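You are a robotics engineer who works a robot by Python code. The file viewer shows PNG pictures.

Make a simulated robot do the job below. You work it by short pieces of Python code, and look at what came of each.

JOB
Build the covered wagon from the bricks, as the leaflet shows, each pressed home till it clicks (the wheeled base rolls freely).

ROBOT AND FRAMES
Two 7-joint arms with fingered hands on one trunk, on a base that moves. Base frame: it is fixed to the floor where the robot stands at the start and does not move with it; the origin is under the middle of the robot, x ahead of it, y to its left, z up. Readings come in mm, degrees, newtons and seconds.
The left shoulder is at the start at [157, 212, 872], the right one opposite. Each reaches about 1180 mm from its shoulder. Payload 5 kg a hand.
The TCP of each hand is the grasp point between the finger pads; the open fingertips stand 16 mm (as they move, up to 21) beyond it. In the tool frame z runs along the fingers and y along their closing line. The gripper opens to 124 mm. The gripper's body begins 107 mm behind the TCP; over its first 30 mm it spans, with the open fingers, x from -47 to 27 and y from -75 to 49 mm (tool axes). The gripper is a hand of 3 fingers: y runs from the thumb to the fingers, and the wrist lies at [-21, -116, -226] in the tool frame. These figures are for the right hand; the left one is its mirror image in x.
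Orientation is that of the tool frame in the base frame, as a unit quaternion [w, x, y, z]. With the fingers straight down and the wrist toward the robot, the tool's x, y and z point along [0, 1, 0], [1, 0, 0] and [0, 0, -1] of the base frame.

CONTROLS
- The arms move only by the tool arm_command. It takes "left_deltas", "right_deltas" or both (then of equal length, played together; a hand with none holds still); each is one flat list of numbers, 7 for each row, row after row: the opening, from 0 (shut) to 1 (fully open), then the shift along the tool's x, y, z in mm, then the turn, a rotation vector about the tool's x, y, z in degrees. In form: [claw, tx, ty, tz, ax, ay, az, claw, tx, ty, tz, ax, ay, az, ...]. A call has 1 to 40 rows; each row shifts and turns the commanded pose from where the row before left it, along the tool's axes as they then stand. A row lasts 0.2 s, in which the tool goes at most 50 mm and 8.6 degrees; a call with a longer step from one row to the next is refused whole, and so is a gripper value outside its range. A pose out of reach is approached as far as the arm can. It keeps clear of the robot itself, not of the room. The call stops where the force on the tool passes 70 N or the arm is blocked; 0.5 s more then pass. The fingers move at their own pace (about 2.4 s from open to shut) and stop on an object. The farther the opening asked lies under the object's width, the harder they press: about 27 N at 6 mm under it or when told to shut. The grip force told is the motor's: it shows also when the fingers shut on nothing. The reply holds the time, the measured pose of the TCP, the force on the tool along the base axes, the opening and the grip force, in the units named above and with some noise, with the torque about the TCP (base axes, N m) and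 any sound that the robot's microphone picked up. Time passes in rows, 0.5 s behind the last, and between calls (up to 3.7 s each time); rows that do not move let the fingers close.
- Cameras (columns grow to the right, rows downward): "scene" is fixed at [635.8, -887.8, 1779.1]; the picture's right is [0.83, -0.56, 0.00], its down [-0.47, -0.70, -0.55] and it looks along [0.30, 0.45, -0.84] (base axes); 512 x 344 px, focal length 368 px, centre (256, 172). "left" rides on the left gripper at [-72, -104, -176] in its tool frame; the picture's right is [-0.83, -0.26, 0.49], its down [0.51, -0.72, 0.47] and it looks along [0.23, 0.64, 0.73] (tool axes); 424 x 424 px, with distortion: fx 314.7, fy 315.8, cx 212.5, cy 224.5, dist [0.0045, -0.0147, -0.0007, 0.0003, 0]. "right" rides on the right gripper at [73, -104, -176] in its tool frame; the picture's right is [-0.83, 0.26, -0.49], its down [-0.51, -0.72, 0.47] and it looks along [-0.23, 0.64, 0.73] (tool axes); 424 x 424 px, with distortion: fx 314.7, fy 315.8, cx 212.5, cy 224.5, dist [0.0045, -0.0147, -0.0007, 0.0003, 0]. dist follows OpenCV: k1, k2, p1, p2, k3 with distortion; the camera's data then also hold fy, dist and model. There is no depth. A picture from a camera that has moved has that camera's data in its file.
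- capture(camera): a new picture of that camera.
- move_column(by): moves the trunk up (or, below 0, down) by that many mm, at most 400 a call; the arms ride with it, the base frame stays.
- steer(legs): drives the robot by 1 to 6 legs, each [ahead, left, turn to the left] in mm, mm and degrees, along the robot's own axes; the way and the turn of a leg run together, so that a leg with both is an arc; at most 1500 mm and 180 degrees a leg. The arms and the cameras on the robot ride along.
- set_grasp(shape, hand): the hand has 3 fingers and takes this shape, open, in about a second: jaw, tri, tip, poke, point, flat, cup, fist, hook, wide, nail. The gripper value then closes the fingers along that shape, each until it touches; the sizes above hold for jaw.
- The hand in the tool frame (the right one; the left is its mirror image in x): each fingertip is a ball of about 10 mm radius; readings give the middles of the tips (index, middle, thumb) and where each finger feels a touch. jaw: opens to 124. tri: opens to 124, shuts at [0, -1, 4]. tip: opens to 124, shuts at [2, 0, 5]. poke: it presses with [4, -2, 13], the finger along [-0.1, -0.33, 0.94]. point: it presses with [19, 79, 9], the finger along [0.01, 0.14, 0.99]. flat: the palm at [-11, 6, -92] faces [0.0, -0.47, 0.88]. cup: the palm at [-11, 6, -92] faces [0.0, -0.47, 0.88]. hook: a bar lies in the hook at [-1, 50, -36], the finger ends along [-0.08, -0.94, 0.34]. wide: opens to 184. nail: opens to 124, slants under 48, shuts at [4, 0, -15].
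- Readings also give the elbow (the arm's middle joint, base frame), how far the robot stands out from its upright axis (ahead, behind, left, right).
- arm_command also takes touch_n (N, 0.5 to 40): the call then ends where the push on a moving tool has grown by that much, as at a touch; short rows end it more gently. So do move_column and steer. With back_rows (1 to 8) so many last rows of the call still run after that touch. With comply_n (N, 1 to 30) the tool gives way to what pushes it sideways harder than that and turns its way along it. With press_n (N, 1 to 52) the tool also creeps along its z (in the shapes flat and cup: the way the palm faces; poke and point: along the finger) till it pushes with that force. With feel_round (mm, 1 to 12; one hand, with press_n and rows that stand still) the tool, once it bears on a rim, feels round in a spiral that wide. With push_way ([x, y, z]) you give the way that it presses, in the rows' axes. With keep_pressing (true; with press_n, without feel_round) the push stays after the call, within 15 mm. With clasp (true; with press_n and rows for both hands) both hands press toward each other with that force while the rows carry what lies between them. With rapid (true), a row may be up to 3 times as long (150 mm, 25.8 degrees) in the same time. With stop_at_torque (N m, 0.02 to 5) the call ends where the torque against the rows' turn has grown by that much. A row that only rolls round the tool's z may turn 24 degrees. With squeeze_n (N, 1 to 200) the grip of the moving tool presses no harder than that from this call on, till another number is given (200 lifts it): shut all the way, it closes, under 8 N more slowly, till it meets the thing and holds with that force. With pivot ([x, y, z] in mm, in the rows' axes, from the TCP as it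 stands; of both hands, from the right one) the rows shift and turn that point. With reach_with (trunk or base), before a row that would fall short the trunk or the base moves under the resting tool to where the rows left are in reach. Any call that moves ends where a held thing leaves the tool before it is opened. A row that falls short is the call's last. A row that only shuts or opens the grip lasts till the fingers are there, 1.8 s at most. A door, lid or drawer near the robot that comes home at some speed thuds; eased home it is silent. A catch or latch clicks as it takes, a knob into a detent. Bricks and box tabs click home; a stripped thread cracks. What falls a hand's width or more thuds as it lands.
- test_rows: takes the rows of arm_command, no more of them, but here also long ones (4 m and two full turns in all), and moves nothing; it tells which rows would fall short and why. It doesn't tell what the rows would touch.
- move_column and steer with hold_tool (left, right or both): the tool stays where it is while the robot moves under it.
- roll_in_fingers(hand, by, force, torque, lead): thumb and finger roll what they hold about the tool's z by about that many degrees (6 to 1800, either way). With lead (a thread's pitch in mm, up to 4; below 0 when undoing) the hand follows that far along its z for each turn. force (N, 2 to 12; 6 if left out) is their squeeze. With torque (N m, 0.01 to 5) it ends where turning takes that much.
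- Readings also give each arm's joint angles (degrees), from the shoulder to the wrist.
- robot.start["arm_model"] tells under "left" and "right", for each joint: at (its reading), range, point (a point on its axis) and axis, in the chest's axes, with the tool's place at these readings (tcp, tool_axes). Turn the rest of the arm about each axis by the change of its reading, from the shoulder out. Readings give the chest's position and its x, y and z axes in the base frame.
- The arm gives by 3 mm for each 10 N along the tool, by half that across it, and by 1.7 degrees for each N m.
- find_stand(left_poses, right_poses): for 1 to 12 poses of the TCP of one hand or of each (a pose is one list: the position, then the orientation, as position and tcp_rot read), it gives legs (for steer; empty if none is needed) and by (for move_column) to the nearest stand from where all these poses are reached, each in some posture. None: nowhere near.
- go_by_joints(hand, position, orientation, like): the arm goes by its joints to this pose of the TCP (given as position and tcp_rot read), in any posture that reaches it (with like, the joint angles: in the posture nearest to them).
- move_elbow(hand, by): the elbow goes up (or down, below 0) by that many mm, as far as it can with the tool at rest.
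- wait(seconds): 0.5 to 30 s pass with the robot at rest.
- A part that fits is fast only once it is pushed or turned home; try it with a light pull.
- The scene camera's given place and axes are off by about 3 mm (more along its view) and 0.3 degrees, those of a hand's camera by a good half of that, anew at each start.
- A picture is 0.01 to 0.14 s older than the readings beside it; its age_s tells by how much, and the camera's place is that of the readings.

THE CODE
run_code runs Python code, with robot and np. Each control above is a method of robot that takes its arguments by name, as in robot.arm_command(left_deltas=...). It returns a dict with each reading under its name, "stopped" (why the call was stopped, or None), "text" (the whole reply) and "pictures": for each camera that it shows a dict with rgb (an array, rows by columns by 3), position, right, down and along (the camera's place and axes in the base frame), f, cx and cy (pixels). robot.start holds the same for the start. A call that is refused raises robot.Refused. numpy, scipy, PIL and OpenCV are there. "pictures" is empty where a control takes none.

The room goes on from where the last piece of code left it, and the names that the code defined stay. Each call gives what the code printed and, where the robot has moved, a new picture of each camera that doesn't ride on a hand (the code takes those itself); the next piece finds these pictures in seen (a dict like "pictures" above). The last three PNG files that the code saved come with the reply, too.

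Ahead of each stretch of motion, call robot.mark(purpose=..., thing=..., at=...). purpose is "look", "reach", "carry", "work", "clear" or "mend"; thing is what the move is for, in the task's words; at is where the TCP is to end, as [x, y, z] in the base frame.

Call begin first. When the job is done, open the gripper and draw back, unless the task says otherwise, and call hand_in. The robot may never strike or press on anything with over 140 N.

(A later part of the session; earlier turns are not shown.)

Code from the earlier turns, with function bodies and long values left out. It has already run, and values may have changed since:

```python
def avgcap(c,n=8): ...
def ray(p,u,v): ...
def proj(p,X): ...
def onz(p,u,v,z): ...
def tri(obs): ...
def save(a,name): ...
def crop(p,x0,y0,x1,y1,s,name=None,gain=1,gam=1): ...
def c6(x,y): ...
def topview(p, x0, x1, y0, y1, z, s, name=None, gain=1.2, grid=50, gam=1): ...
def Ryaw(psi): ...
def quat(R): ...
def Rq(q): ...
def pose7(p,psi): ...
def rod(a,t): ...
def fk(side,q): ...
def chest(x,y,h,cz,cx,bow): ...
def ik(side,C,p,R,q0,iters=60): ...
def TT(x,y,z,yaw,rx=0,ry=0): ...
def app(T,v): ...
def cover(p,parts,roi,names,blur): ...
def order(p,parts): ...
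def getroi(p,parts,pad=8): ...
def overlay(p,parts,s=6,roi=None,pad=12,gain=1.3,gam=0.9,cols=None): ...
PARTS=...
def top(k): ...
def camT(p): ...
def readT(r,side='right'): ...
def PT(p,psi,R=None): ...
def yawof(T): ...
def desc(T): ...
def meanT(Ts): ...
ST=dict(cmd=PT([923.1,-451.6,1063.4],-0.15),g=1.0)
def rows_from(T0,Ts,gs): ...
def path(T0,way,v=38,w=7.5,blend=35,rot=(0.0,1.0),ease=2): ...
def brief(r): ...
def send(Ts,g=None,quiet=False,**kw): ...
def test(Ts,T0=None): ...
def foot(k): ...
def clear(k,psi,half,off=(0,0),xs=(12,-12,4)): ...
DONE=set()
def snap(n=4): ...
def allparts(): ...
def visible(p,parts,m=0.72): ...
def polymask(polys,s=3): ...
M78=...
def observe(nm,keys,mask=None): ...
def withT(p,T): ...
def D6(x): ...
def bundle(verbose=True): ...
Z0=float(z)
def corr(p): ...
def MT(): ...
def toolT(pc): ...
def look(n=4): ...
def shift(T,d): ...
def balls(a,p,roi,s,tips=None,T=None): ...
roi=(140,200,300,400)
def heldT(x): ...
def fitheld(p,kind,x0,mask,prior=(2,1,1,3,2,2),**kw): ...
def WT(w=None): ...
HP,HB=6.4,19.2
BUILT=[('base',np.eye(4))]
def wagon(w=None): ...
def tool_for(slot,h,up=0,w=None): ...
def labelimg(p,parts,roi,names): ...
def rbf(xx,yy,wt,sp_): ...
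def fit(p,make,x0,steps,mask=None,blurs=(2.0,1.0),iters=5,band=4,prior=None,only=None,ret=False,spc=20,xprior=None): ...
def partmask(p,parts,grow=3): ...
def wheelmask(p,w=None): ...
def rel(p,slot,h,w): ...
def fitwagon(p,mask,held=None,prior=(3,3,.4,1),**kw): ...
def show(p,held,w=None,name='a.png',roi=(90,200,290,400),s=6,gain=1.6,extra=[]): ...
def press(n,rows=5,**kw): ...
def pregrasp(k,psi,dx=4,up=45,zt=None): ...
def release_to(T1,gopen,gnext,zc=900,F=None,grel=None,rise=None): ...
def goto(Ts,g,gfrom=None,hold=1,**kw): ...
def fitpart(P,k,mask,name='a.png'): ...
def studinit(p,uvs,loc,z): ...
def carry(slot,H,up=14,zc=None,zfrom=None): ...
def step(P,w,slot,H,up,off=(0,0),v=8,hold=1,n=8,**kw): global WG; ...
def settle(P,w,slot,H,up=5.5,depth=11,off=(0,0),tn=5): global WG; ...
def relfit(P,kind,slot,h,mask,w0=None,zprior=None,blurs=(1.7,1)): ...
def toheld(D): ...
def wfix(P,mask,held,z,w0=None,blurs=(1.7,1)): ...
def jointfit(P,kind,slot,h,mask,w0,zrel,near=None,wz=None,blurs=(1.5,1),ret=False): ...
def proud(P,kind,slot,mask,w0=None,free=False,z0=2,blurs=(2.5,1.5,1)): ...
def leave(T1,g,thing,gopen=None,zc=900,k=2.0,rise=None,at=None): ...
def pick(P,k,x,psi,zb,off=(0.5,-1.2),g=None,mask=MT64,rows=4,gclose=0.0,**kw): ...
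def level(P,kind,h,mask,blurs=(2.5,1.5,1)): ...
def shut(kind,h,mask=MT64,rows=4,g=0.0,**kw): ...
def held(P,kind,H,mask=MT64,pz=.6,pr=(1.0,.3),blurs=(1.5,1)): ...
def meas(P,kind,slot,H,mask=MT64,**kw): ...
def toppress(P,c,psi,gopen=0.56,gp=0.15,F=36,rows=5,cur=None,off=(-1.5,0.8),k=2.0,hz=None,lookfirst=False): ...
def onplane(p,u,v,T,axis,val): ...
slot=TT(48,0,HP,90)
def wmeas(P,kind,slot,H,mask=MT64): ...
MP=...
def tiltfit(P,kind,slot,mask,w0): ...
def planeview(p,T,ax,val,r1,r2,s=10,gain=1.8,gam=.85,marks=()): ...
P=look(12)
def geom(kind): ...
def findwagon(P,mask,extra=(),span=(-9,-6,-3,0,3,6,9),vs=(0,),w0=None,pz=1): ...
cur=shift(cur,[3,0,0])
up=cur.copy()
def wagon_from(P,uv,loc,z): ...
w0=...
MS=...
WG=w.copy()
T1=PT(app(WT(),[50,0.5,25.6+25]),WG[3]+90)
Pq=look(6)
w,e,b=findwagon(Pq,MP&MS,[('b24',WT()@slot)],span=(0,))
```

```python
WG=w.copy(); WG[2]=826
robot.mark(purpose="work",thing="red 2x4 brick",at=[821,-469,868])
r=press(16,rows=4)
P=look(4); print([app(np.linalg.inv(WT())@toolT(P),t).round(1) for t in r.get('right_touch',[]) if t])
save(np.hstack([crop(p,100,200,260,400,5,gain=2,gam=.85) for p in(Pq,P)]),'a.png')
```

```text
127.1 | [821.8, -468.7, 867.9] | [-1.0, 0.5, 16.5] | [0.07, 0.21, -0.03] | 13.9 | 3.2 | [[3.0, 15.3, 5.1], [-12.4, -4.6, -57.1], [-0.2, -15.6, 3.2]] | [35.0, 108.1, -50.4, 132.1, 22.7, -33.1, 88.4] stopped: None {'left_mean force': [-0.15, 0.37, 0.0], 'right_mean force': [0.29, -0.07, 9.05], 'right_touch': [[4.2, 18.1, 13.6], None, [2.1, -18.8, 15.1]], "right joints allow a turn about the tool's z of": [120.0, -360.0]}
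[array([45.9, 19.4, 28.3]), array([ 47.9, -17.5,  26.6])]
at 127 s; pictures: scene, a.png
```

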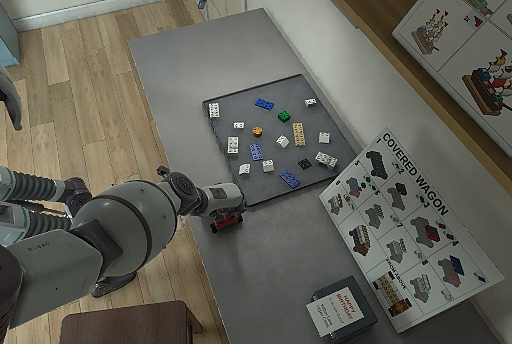

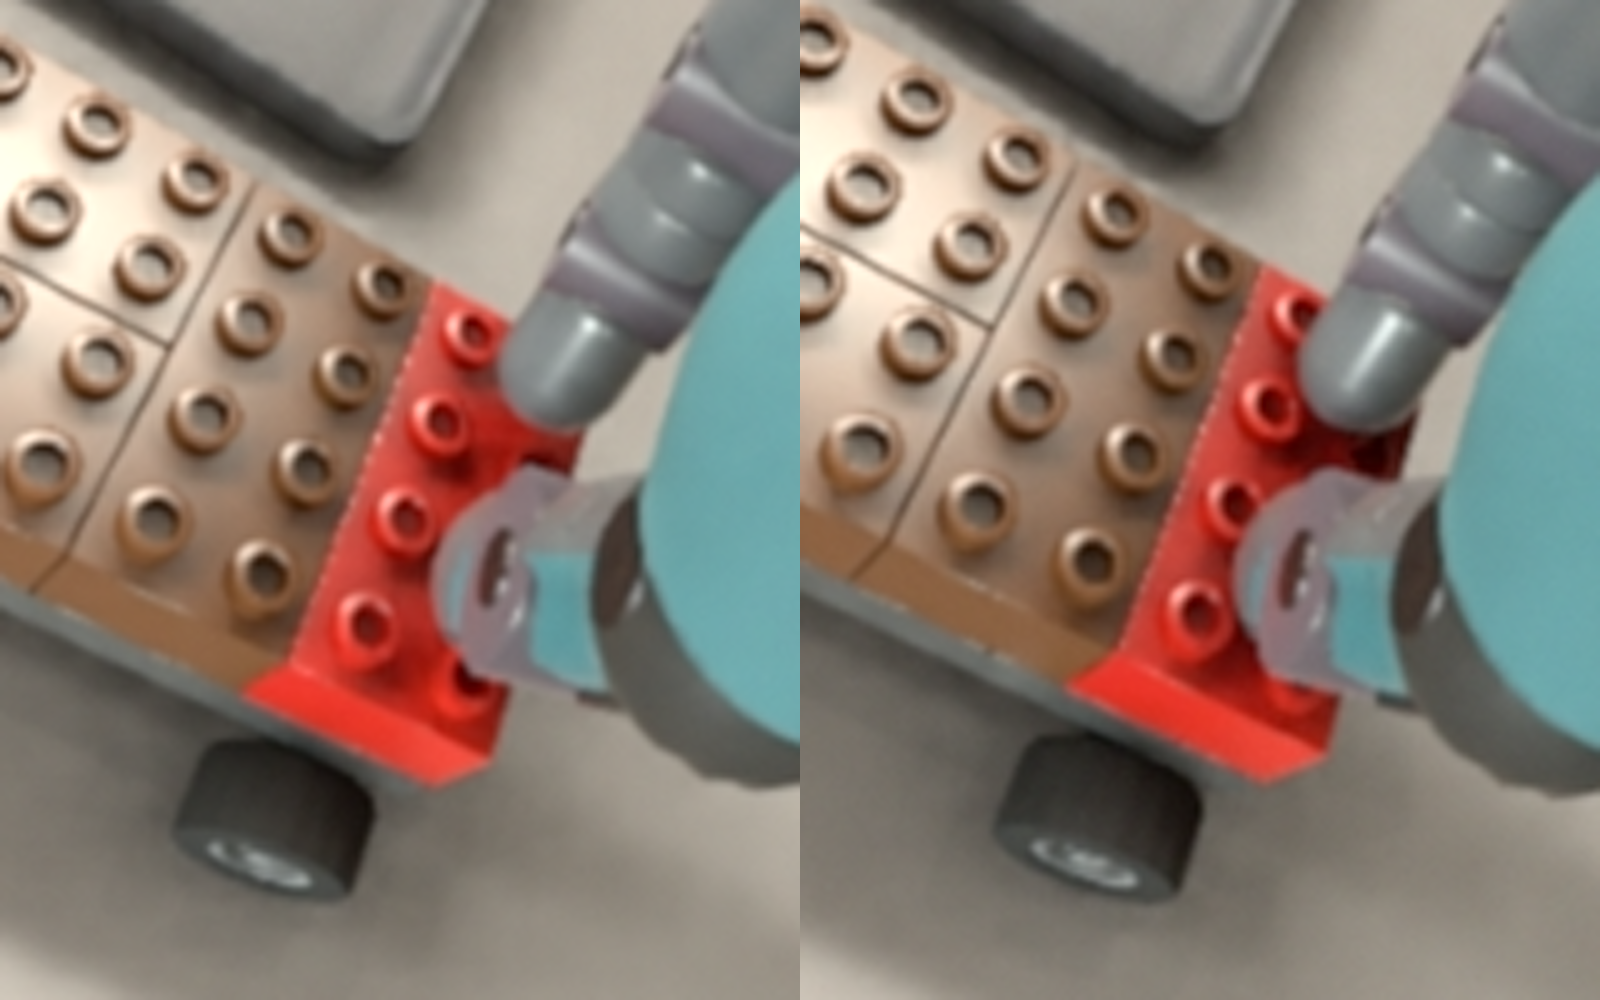

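```python
r=press(36,rows=4)
P=look(4); print([app(np.linalg.inv(WT())@toolT(P),t).round(1) for t in r.get('right_touch',[]) if t])
crop(P,60,200,260,400,5,'a.png',gain=2,gam=.85);
```

```text
128.4 | [821.9, -466.0, 867.0] | [-2.5, 0.0, 35.5] | [0.22, 0.2, -0.02] | 11.5 | 4.9 | [[2.5, 11.0, 3.8], [-12.3, -3.8, -65.7], [0.1, -15.4, 2.7]] | [34.7, 107.9, -50.1, 131.7, 23.3, -32.7, 87.7] stopped: None {'left_mean force': [-0.05, -0.19, 0.07], 'right_mean force': [-3.73, 0.26, 30.88], 'right_touch': [[5.0, 13.1, 14.8], None, [3.5, -18.5, 15.0]], "right joints allow a turn about the tool's z of": [120.0, -330.0], 'heard': 'click'}
[array([43. , 14.8, 25.6]), array([ 44.5, -16.8,  25.3])]
at 128 s; pictures: scene, a.png
```

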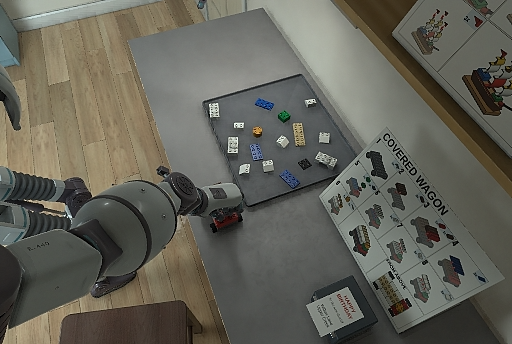

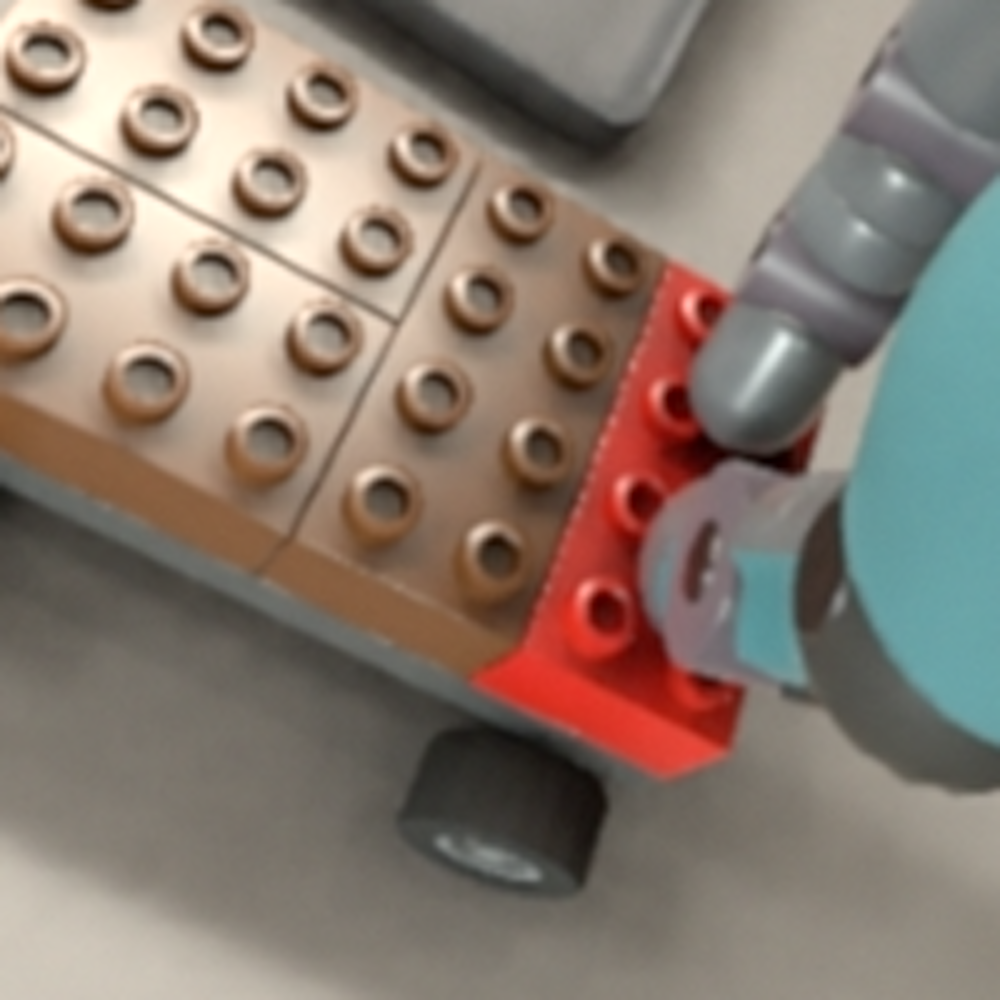

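```python
BUILT.append(('b24',slot.copy())); DONE.add('red')
def leave(T1,g,thing,gopen=None,zc=900,k=2.0,rise=None,at=None,hold=1):
    F=ST['r']['right_contact_force'][2]; cur=ST.pop('now',None); cur=readT(ST['r']) if cur is None else cur; d=max(F,0)/k; n=3 if d>10 else 2 if d>5 else 1
    ST['cmd']=shift(cur,[0,0,-d]); pre=[shift(cur,[0,0,-d*f]) for f in ([.5,.15,-.1] if n==3 else [.35,-.1] if n==2 else [0])]; cur=pre[-1]
    p0=cur[:3,3]; p1=T1[:3,3]; zc=max(zc,p0[2]+42)
    Ts=path(cur,[[p0[0],p0[1],zc],[p1[0],p1[1],max(zc if rise is None else rise,p1[2]+12)],T1],blend=25,rot=(0.12,0.92))
    t=test([cur]+Ts,cur)
    if not t.startswith('every row'): print(t); raise RuntimeError('reach')
    robot.mark(purpose="clear",thing=ST['thing'],at=[round(p0[0]),round(p0[1]),round(zc)])
    if gopen is not None: send(pre+[cur],g=[ST['g']]*n+[gopen],quiet=True); pre=[]
    ST['thing']=thing
    robot.mark(purpose="reach",thing=thing,at=[round(float(v)) for v in (T1[:3,3]-[0,0,40] if at is None else at)])
    Ts=pre+Ts+[Ts[-1]]*hold; m=len(pre)+2
    send(Ts,g=[ST['g']]*m+[g]*(len(Ts)-m),quiet=True); P=look(6); print(ST['r']['stopped'],ST['r'].get('heard'),ST['r']['right_joint angles'],'aim',desc(T1),'is',desc(toolT(P))); return P
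ST['now']=meanT([toolT(P),P['read']])
P=leave(pregrasp('blue3',6.9,dx=-2,up=50),0.6,'blue 2x4 plate')
x=fitpart(P,'blue3',M78)
r=robot.set_grasp(shape='nail',hand='right'); ST['r']=r; ST['g']=1.0; brief(r)
```

```text
stopped in row 5 (right hand): the held thing left the tool; the commanded pose is now the measured one None [35.3, 109.1, -49.9, 132.5, 24.5, -32.8, 87.4] aim [1064.44 -448.56  860.65    6.9     0.      0.  ] is [ 8.2421e+02 -4.6938e+02  8.7537e+02 -8.8000e+00 -1.0000e-02  1.6000e-01]
blue3 [1064.2 -446.6   96.9] -> [1067.39 -447.4    96.46] [0.1  0.1  0.26] 4.1
130.8 | [821.7, -467.0, 874.9] | [0.0, 0.5, 0.4] | [-0.01, 0.03, 0.0] | 116.6 | 0.0 | [[-0.8, 69.6, 4.4], [-12.2, -3.1, -56.8], [0.6, -71.2, 2.2]] | [35.3, 109.1, -49.9, 132.5, 24.4, -32.8, 87.4] stopped: None {}
at 131 s; pictures: scene, a.png
```

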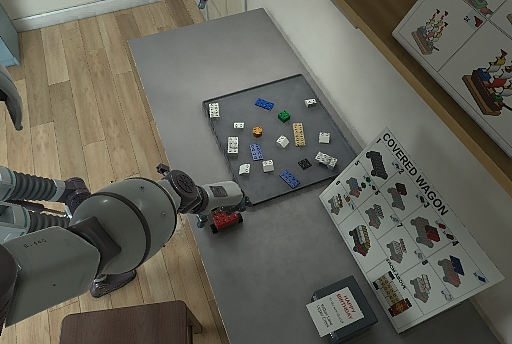

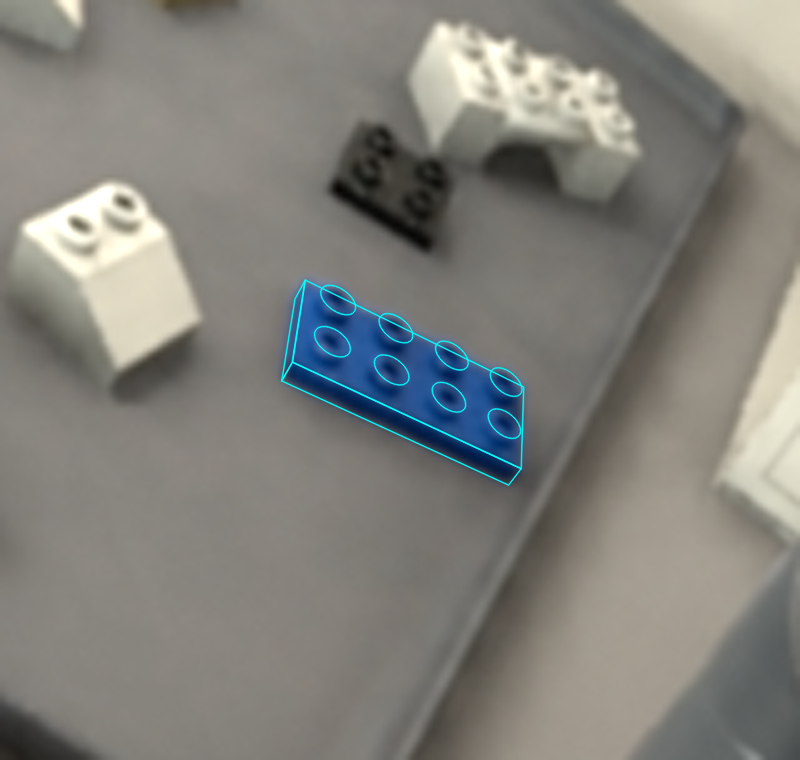

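```python
P=look(6); w,e,b=findwagon(P,M78,span=(-3,0,3)); print(w.round(2),e,b); WG=w.copy(); WG[2]=826
ST['now']=meanT([toolT(P),P['read']]); cur=ST.pop('now'); ST['cmd']=cur
T1=pregrasp('blue3',6.9,dx=-3,up=42); p0=cur[:3,3]; p1=T1[:3,3]
Ts=path(cur,[[p0[0]+10,p0[1],895],[p1[0],p1[1],885],T1],blend=25)
r=send(Ts+[Ts[-1]],g=0.34); assert r['stopped'] is None
P=look(6)
crop(P,100,130,424,424,4,'b.png',1.6);
```

```text
[ 827.71 -421.45  825.58  -98.8 ] 7.9 [5.1, 5.1, 11.2]
134.0 | [1065.6, -449.9, 852.9] | [-0.9, 0.2, -0.1] | [0.03, -0.01, -0.03] | 42.2 | 0.1 | [[3.1, 31.5, -15.2], [-12.7, -3.6, -56.7], [3.8, -31.1, -16.5]] | [42.5, 61.7, -18.5, 101.2, 55.6, -59.8, 13.5] stopped: None {"right joints allow a turn about the tool's z of": [90.0, -180.0]}
at 134 s; pictures: scene, b.png
```

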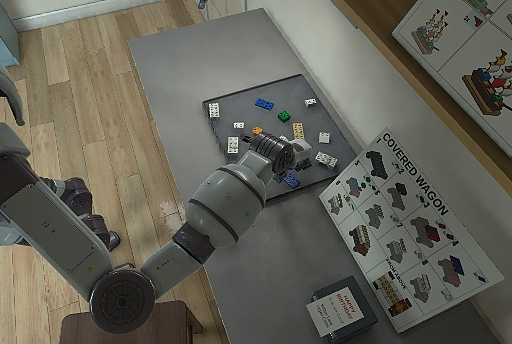

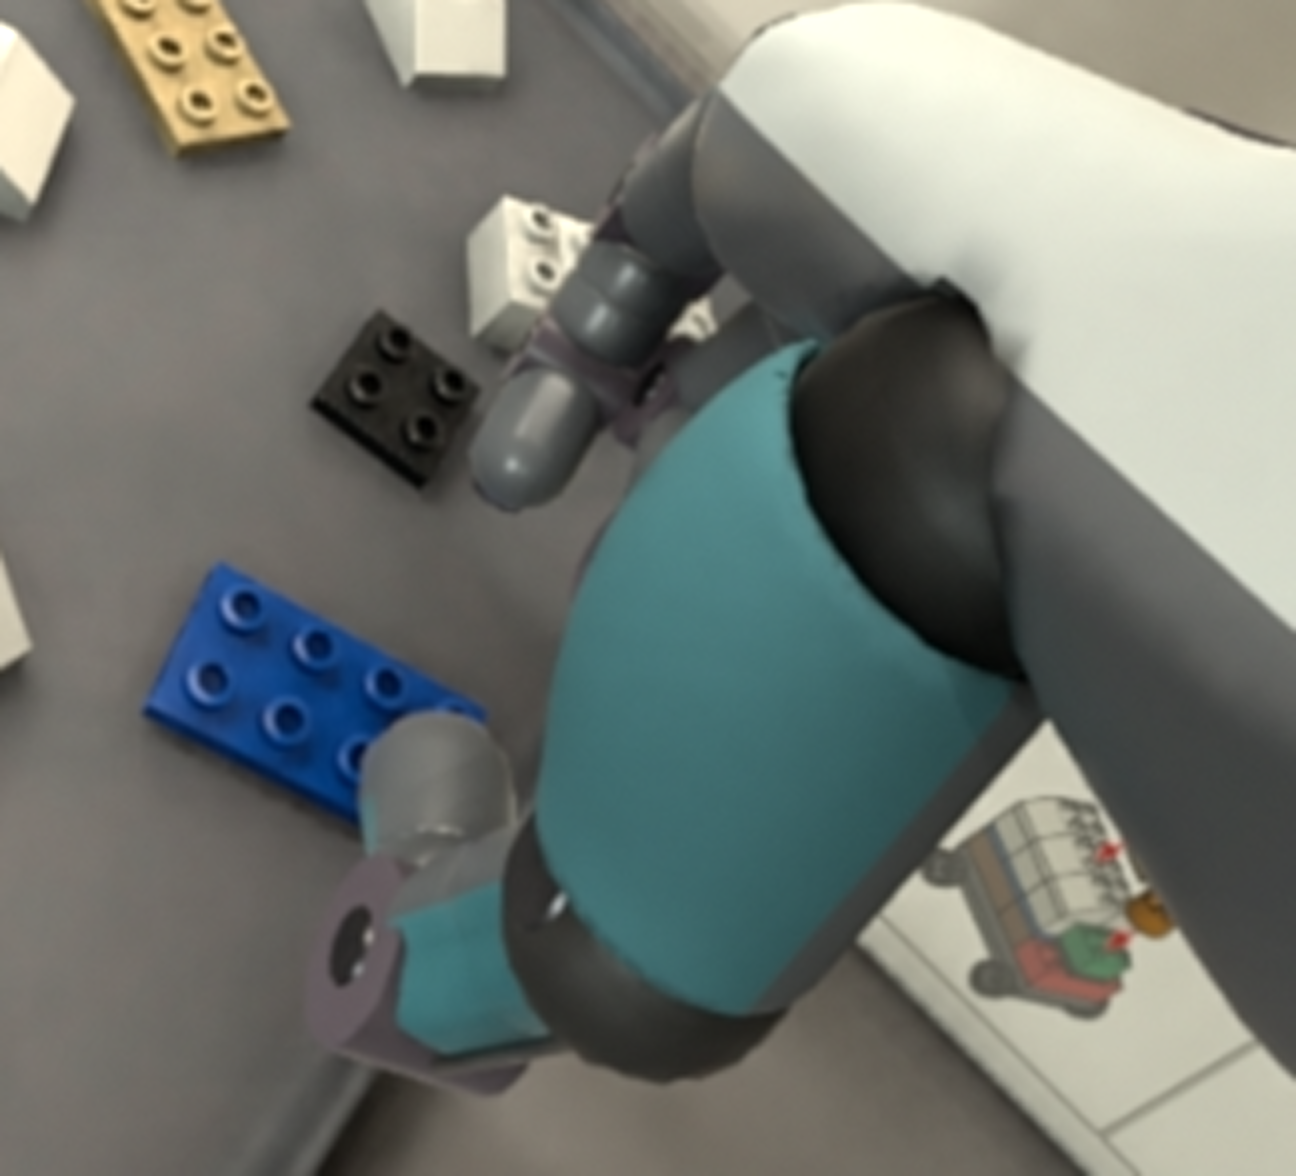

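```python
MN=polymask([[(1272,470),(960,370),(860,395),(760,480),(690,620),(640,720),(660,780),(720,790),(700,900),(690,935),(640,915),(585,930),(560,980),(565,1030),(525,1080),(520,1170),(680,1225),(800,1215),(900,1170),(1070,930),(1272,1230)]])
x=fitpart(P,'blue3',MN,None); PARTS['blue3'][1:]=list(x); psi=x[2]-90
cur=toolT(P); cur[2,3]=(cur[2,3]+P['read'][2,3])/2; ST['cmd']=cur
Tg=PT(np.array([x[0],x[1],Z0+1])-Ryaw(psi)@[3.5,0.6,0],psi)
r=send(path(cur,[Tg],v=14,ease=1)); assert r['stopped'] is None
Pg=look(6); hg=level(Pg,'p24',toheld(np.linalg.inv(Tg)@TT(x[0],x[1],Z0,x[2])),MN)
r=press(3,rows=4)
Pg2=look(6); hg=level(Pg2,'p24',hg-[0,0,5,0,0,0],MN)
save(np.hstack([balls(overlay(p,[],5,roi=roi,gain=2),p,roi,5) for p in(Pg,Pg2)]),'a.png')
```

```text
blue3 [1064.2 -446.6   96.9] -> [1065.58 -447.62   96.29] [0.06 0.06 0.17] 6.0
135.3 | [1065.0, -449.5, 805.8] | [-0.1, -0.9, -0.3] | [0.01, 0.01, -0.01] | 42.2 | 0.0 | [[3.1, 31.5, -15.2], [-12.7, -3.6, -56.7], [3.8, -31.1, -16.5]] | [40.3, 59.6, -19.5, 98.9, 53.0, -56.3, 13.3] stopped: None {"right joints allow a turn about the tool's z of": [150.0, -180.0]}
on tray: by height [2.680e+00 4.400e-01 1.920e+00 9.015e+01 7.000e-02 1.700e-01] 6.1 by scale [2.670e+00 4.600e-01 1.930e+00 9.019e+01 7.000e-02 1.700e-01] 6.1
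136.5 | [1066.0, -449.0, 801.0] | [0.6, 0.3, -0.2] | [-0.01, 0.02, 0.01] | 42.2 | 0.0 | [[3.1, 31.5, -15.2], [-12.7, -3.6, -56.7], [3.8, -31.1, -16.5]] | [40.0, 59.4, -19.6, 98.7, 52.7, -55.9, 13.2] stopped: None {'left_mean force': [0.2, -0.06, -0.22], 'right_mean force': [0.01, -0.06, 0.15], "right joints allow a turn about the tool's z of": [100.0, -180.0]}
on tray: by height [ 2.450e+00  5.900e-01 -2.820e+00  9.022e+01  1.000e-02  1.400e-01] 5.9 by scale [ 2.460e+00  5.600e-01 -2.860e+00  9.018e+01  1.000e-02  1.400e-01] 5.9
at 137 s; pictures: scene, a.png
```

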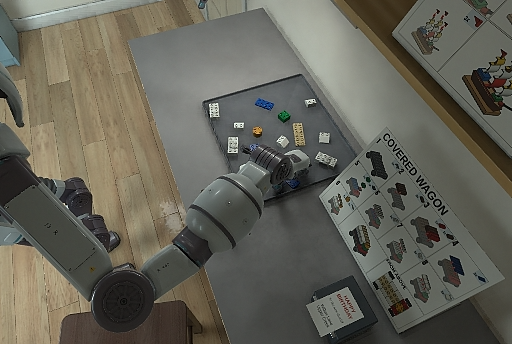

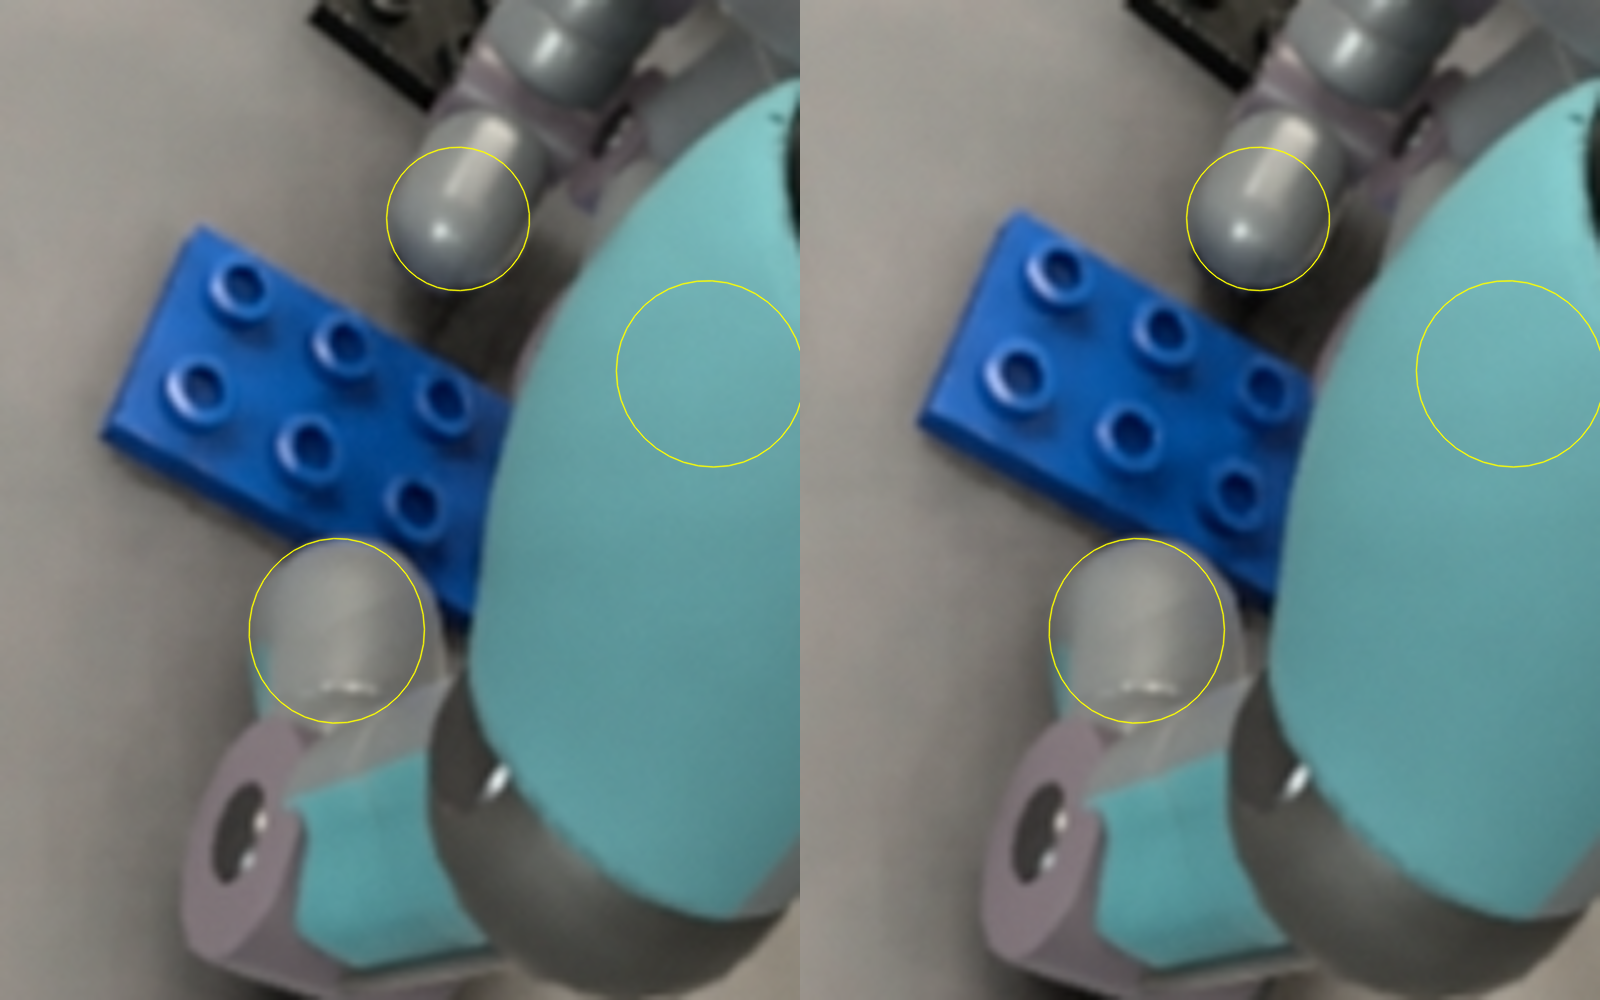

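```python
r=press(3,rows=4)
Pg2=look(6); hg=level(Pg2,'p24',hg-[0,0,2.5,0,0,0],MN)
if r['right_contact_force'][2]>1.5:
    ST['g']=0.0
    r=press(3,rows=5,squeeze_n=5)
    Pl=look(6); h=level(Pl,'p24',hg,MN)
    save(np.hstack([balls(overlay(p,[],5,roi=roi,gain=2),p,roi,5) for p in(Pg2,Pl)]),'a.png')
```

```text
137.5 | [1065.6, -449.9, 800.2] | [1.3, -1.7, 3.7] | [0.06, -0.2, -0.02] | 42.7 | 0.2 | [[3.1, 31.5, -15.2], [-12.7, -3.6, -56.7], [3.8, -31.1, -16.5]] | [40.0, 59.2, -19.6, 98.5, 52.6, -55.6, 13.2] stopped: None {'left_mean force': [-0.02, 0.04, 0.01], 'right_mean force': [0.76, -0.57, 2.03], "right joints allow a turn about the tool's z of": [100.0, -180.0]}
on tray: by height [ 2.55  0.1  -3.83 90.25  0.27  0.14] 6.0 by scale [ 2.640e+00 -8.000e-02 -4.110e+00  9.016e+01  2.700e-01  1.400e-01] 6.0
139.8 | [1064.0, -448.3, 799.5] | [-1.5, -0.3, 2.8] | [0.0, 0.04, 0.01] | 22.2 | 4.9 | [[5.0, 18.9, -15.1], [-12.9, -4.2, -68.3], [2.5, -23.0, -16.6]] | [40.0, 59.3, -19.6, 98.6, 52.7, -55.9, 13.2] stopped: None {'left_mean force': [0.24, -0.08, -0.16], 'right_mean force': [-0.12, -0.25, 2.89], 'right_touch': [[-1.1, 14.1, -7.4], None, [3.7, -17.9, -11.1]], "right joints allow a turn about the tool's z of": [100.0, -180.0]}
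on tray: by height [ 2.810e+00 -1.490e+00 -4.800e+00  9.089e+01  1.000e-02  1.000e-01] 6.9 by scale [ 2.490e+00 -9.000e-01 -3.760e+00  9.078e+01  1.000e-02  1.000e-01] 7.0
at 140 s; pictures: scene, a.png
```

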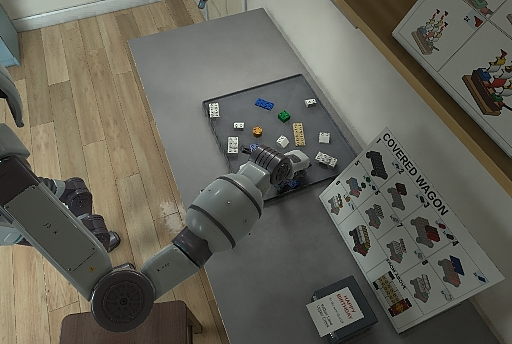

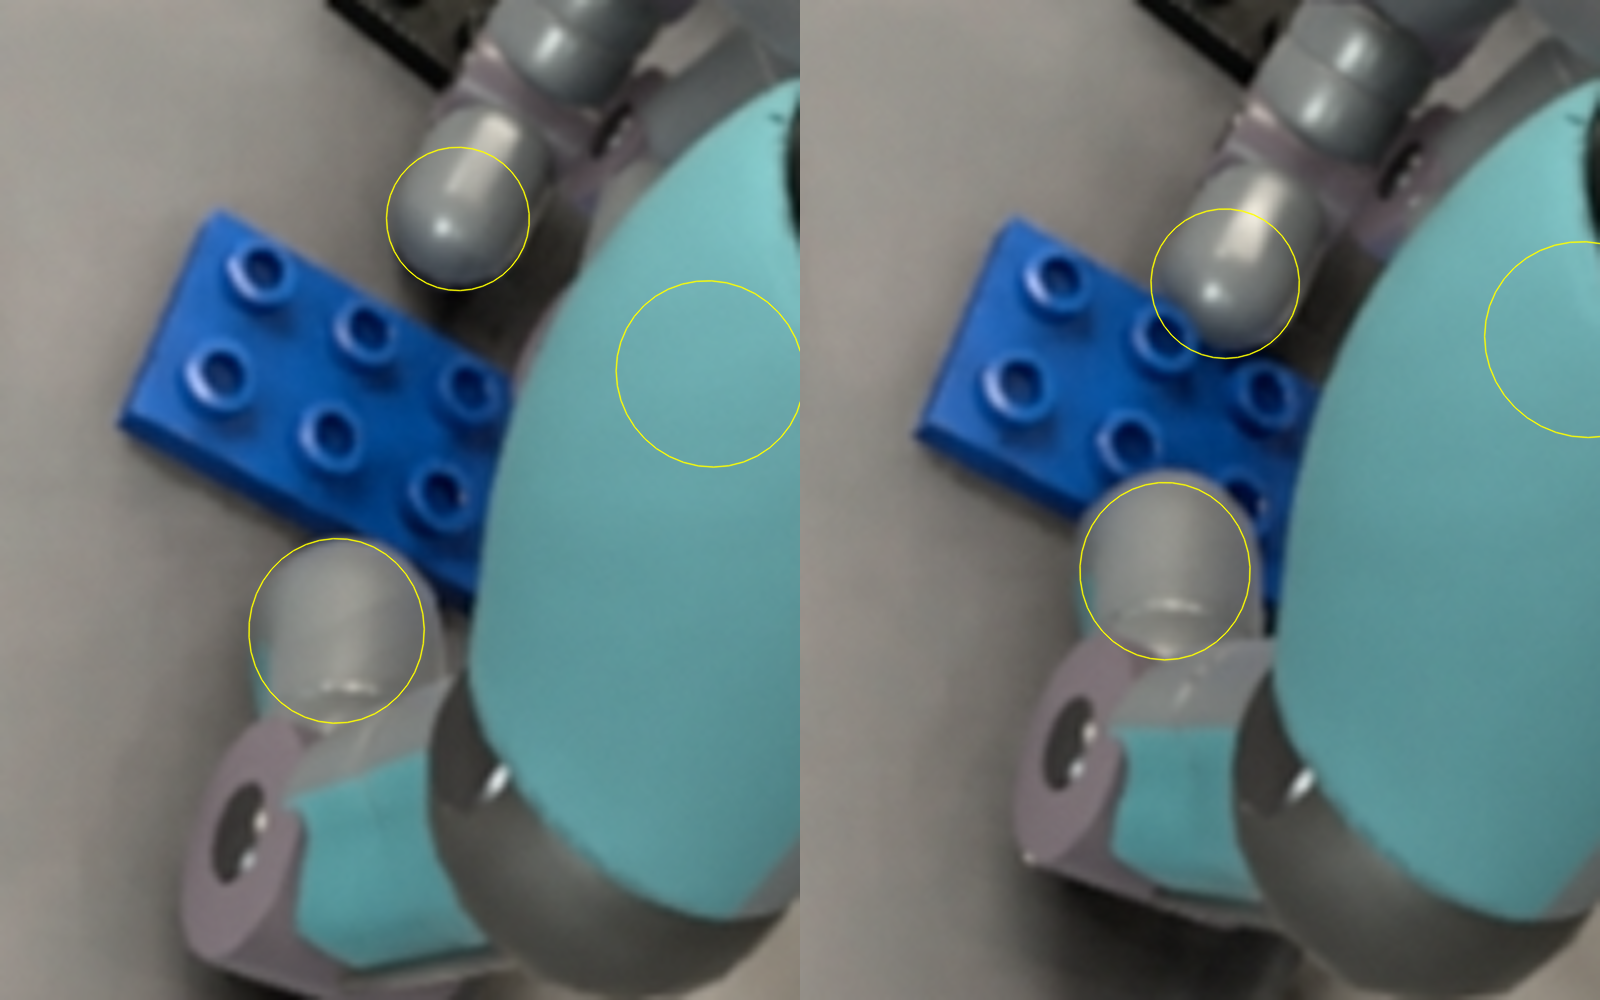

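```python
H=h.copy(); slot=TT(-48,0,HP+HB,270)
MN32=polymask([[(1272,470),(960,370),(860,395),(760,480),(690,660),(635,760),(650,800),(680,820),(720,810),(725,830),(700,900),(680,890),(630,872),(590,890),(575,940),(540,1010),(535,1125),(680,1165),(800,1215),(900,1170),(1070,930),(1272,1230)]])
robot.mark(purpose="carry",thing=ST['thing'],at=tool_for(slot,H)[:3,3].round().tolist())
cur=toolT(Pl); ST['cmd']=shift(cur,[0,0,-1.5]); T1=tool_for(slot,H,16); p0=cur[:3,3]; p1=T1[:3,3]
up=[shift(cur,[0,0,d]) for d in(4,12,22)]
Ts=path(up[-1],[[p0[0],p0[1],875],[p1[0],p1[1],885],T1],v=30,w=6.5,blend=35,rot=(0.1,0.92)); print(test(up+Ts))
r=send(up+Ts+[Ts[-1]]*2); assert r['stopped'] is None
P=look(8); h=held(P,'p24',H,MN32,pz=1,pr=(2,2))
w,e,b=findwagon(P,MN32,[('p24',toolT(P)@heldT(h))],span=(0,)); print(w.round(2),e,'rel',rel(P,slot,h,w))
show(P,('p24',h),w,roi=(90,200,290,424),s=5)
```

```text
every row is in reach
right fingertips at the last pose, as now bent (base frame): [[837.0, -353.0, 879.0], [851.0, -379.0, 933.0], [832.0, -395.0, 882.0]]
144.1 | [839.2, -371.1, 865.5] | [-0.1, 0.1, 0.2] | [0.01, 0.01, 0.01] | 14.7 | 5.1 | [[5.6, 16.2, -14.5], [-13.0, -3.8, -69.3], [2.9, -20.0, -17.0]] | [10.6, 81.3, -1.8, 116.3, 109.0, -60.0, -66.1] stopped: None {'left_mean force': [-0.14, 0.27, 0.22], 'right_mean force': [-0.72, 0.0, -0.68], 'right_touch': [[0.7, 9.6, -5.8], None, [2.8, -17.1, -9.3]], "right joints allow a turn about the tool's z of": [140.0, -150.0]}
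held [ 2.93 -4.69 -0.39 90.73  4.3  -2.18] 10.9
[ 830.09 -419.12  824.55  -98.89] 7.7 rel [ 3.86 -0.56 15.1  -2.11 -4.19  0.12]
at 144 s; pictures: scene, a.png
```

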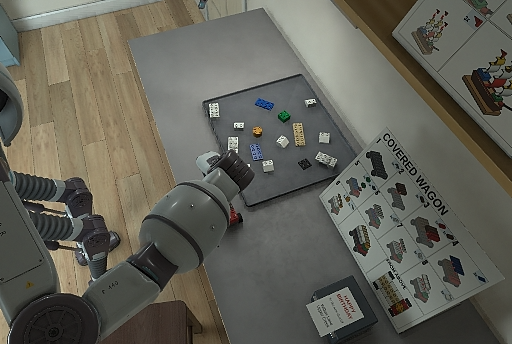

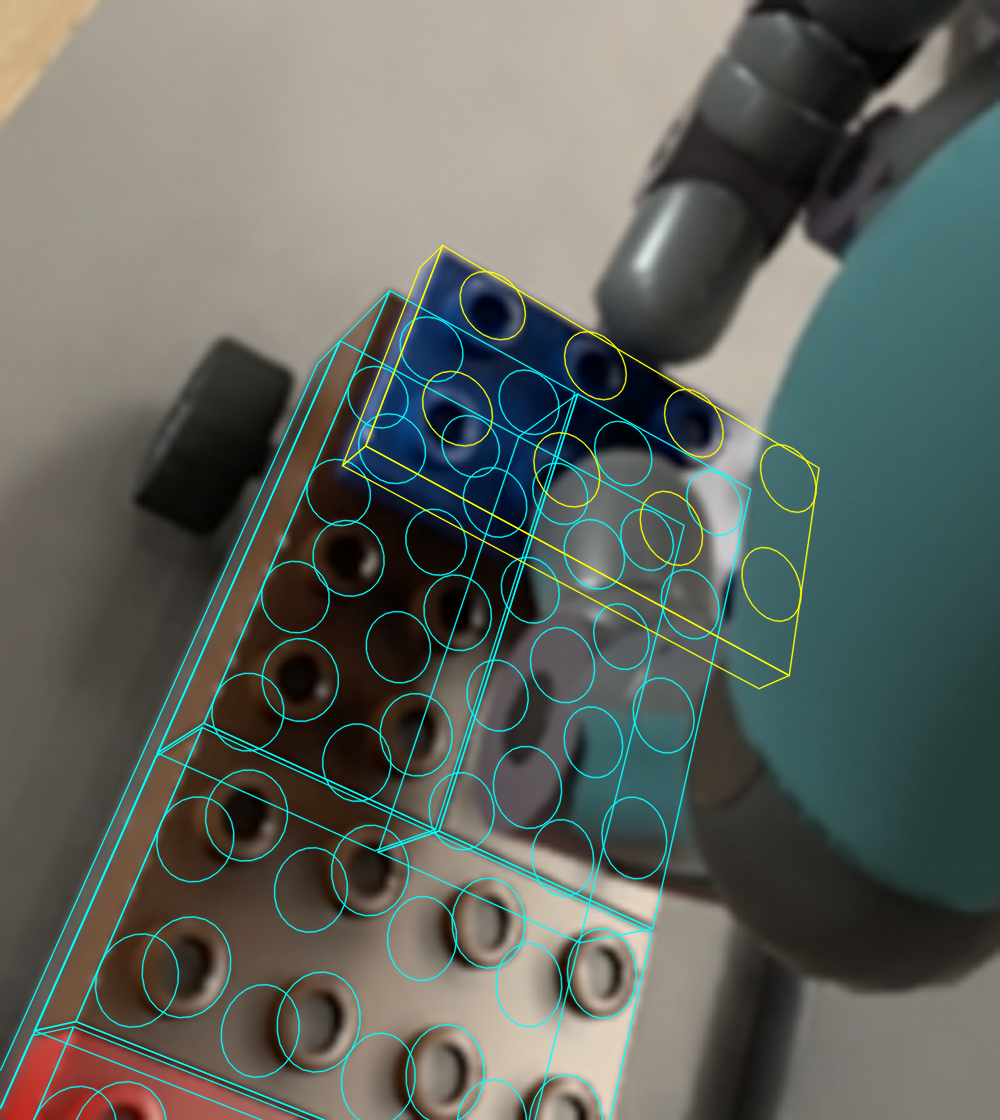

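```python
MN15=polymask([[(1272,470),(960,370),(860,395),(760,480),(690,660),(622,770),(630,805),(680,825),(720,810),(728,830),(712,900),(690,885),(650,862),(600,880),(583,920),(580,970),(548,1020),(548,1110),(680,1145),(800,1200),(900,1170),(1070,930),(1272,1230)]])
res=[]
for roll in(-20,-10,0,10,20,30):
    h,inf=fitheld(P,'p24',[3,-5,-1,90.7,roll,0],MN15,prior=(5,8,5,5,15,8),blurs=(2.5,1.5,1),iters=7); print(h.round(1),inf['rms']); res.append((inf['rms'],h))
h=min(res,key=lambda e:e[0])[1]
ro=(145,235,265,345)
save(np.hstack([crop(P,*ro,7,gain=2.5,gam=.75),overlay(P,[('p24',toolT(P)@heldT(h))],7,roi=ro,gain=2.5,gam=.75)]),'a.png')
```

```text
[ 1.6 -2.   4.3 91.3 -3.4 -0.8] 7.5
[ 1.2 -1.1  5.4 91.1 -4.4 -0.2] 7.5
[ 1.5 -1.9  4.3 91.3 -3.7 -0.7] 7.5
[ 1.1 -1.1  5.5 91.  -4.2 -0.2] 7.5
[ 1.5 -1.8  4.5 91.3 -3.5 -0.7] 7.5
[ 6.  -9.2 -7.7 87.  28.3  3.1] 12.7
at 144 s; pictures: a.png
```

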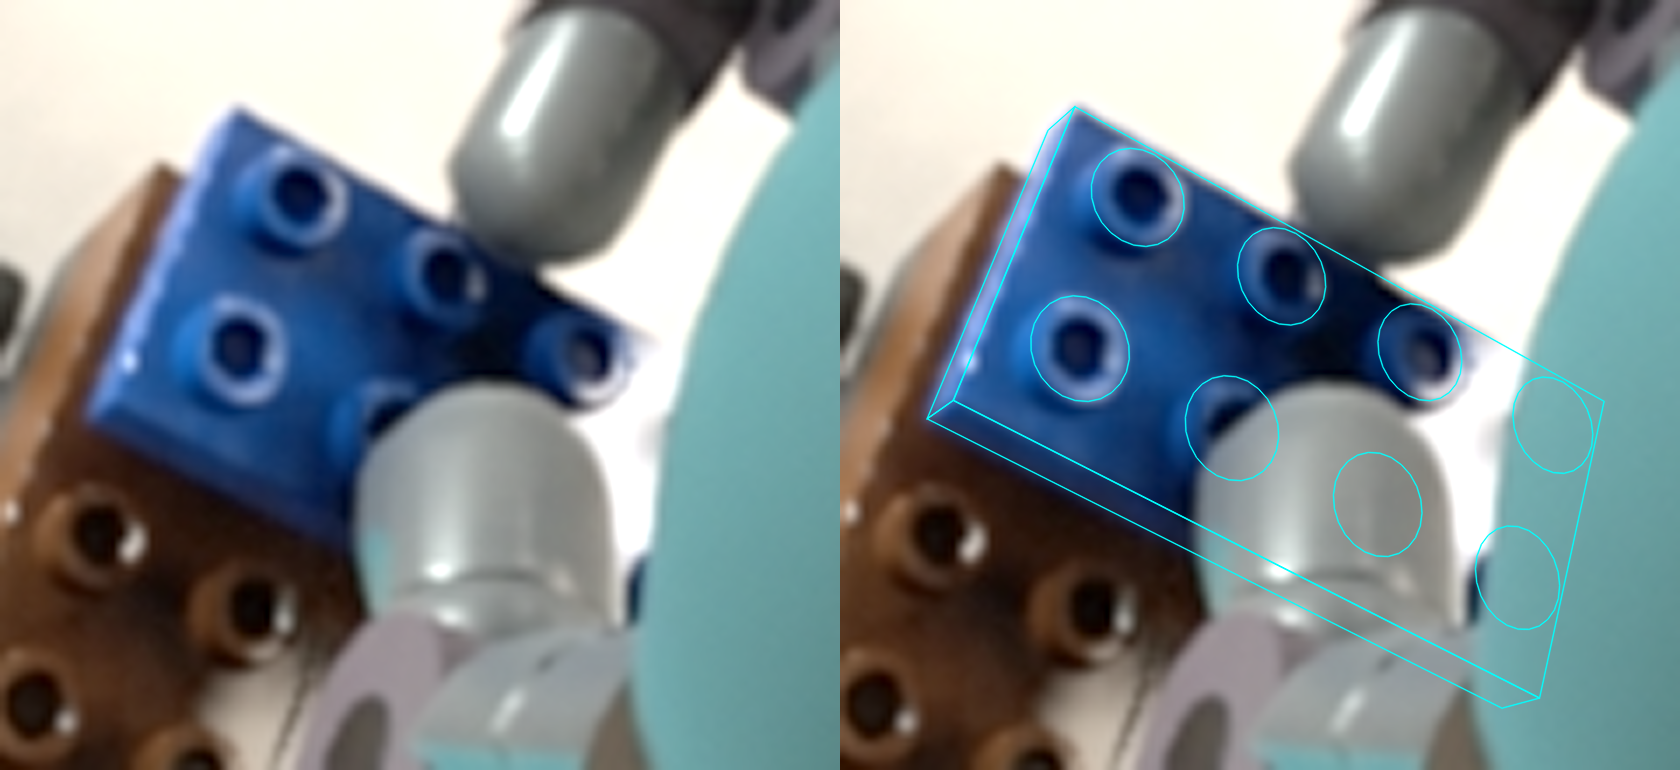

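```python
H,inf=fitheld(P,'p24',[1.5,-2.0,4.2,91.3,-3.4,-0.8],MN15,prior=(3,3,.1,3,1,1),blurs=(1,)); print(H.round(2))
w,e,b=findwagon(P,MN15,[('p24',toolT(P)@heldT(H))],span=(0,),w0=w); print(w.round(2),e,'rel',rel(P,slot,H,w))
P=step(P,w,slot,H,6.5,v=3,hold=2,touch_n=3); 
h=held(P,'p24',H,MN15,pz=.3,pr=(1,1))
w,rl=wmeas(P,'p24',slot,h,MN15)
save(np.hstack([crop(P,*ro,7,gain=2.5,gam=.75),overlay(P,wagon(w)[1:3]+[('p24',toolT(P)@heldT(h))],7,roi=ro,gain=2.5,gam=.75,cols=[(0,255,255)]*2+[(255,255,0)])]),'a.png')
```

```text
[ 1.56 -1.96  4.18 91.43 -3.48 -0.71]
[ 830.09 -419.07  824.82  -98.68] 7.1 rel [ 1.19  1.01 10.27 -0.67  3.58  0.61]
145.4 | [837.8, -370.1, 860.3] | [0.7, 0.7, -0.3] | [0.0, 0.02, 0.0] | 14.7 | 5.3 | [[5.6, 16.2, -14.5], [-13.0, -3.8, -69.3], [2.9, -20.0, -17.0]] | [13.9, 81.7, -5.4, 118.1, 103.6, -59.8, -61.2] stopped: None {'left_mean force': [-0.04, 0.24, -0.36], 'right_mean force': [-0.33, -0.35, 0.04], 'right_touch': [[0.6, 10.2, -5.9], None, [3.0, -16.4, -8.1]], "right joints allow a turn about the tool's z of": [0.0, -150.0]}
held [ 1.41 -1.83  4.31 91.36 -3.62 -0.48] 7.5
wagon [ 830.09 -418.79  825.85  -98.87] 7.6 rel [ 0.77  0.06  5.09  0.06 -0.11 -0.19]
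at 145 s; pictures: scene, a.png
```

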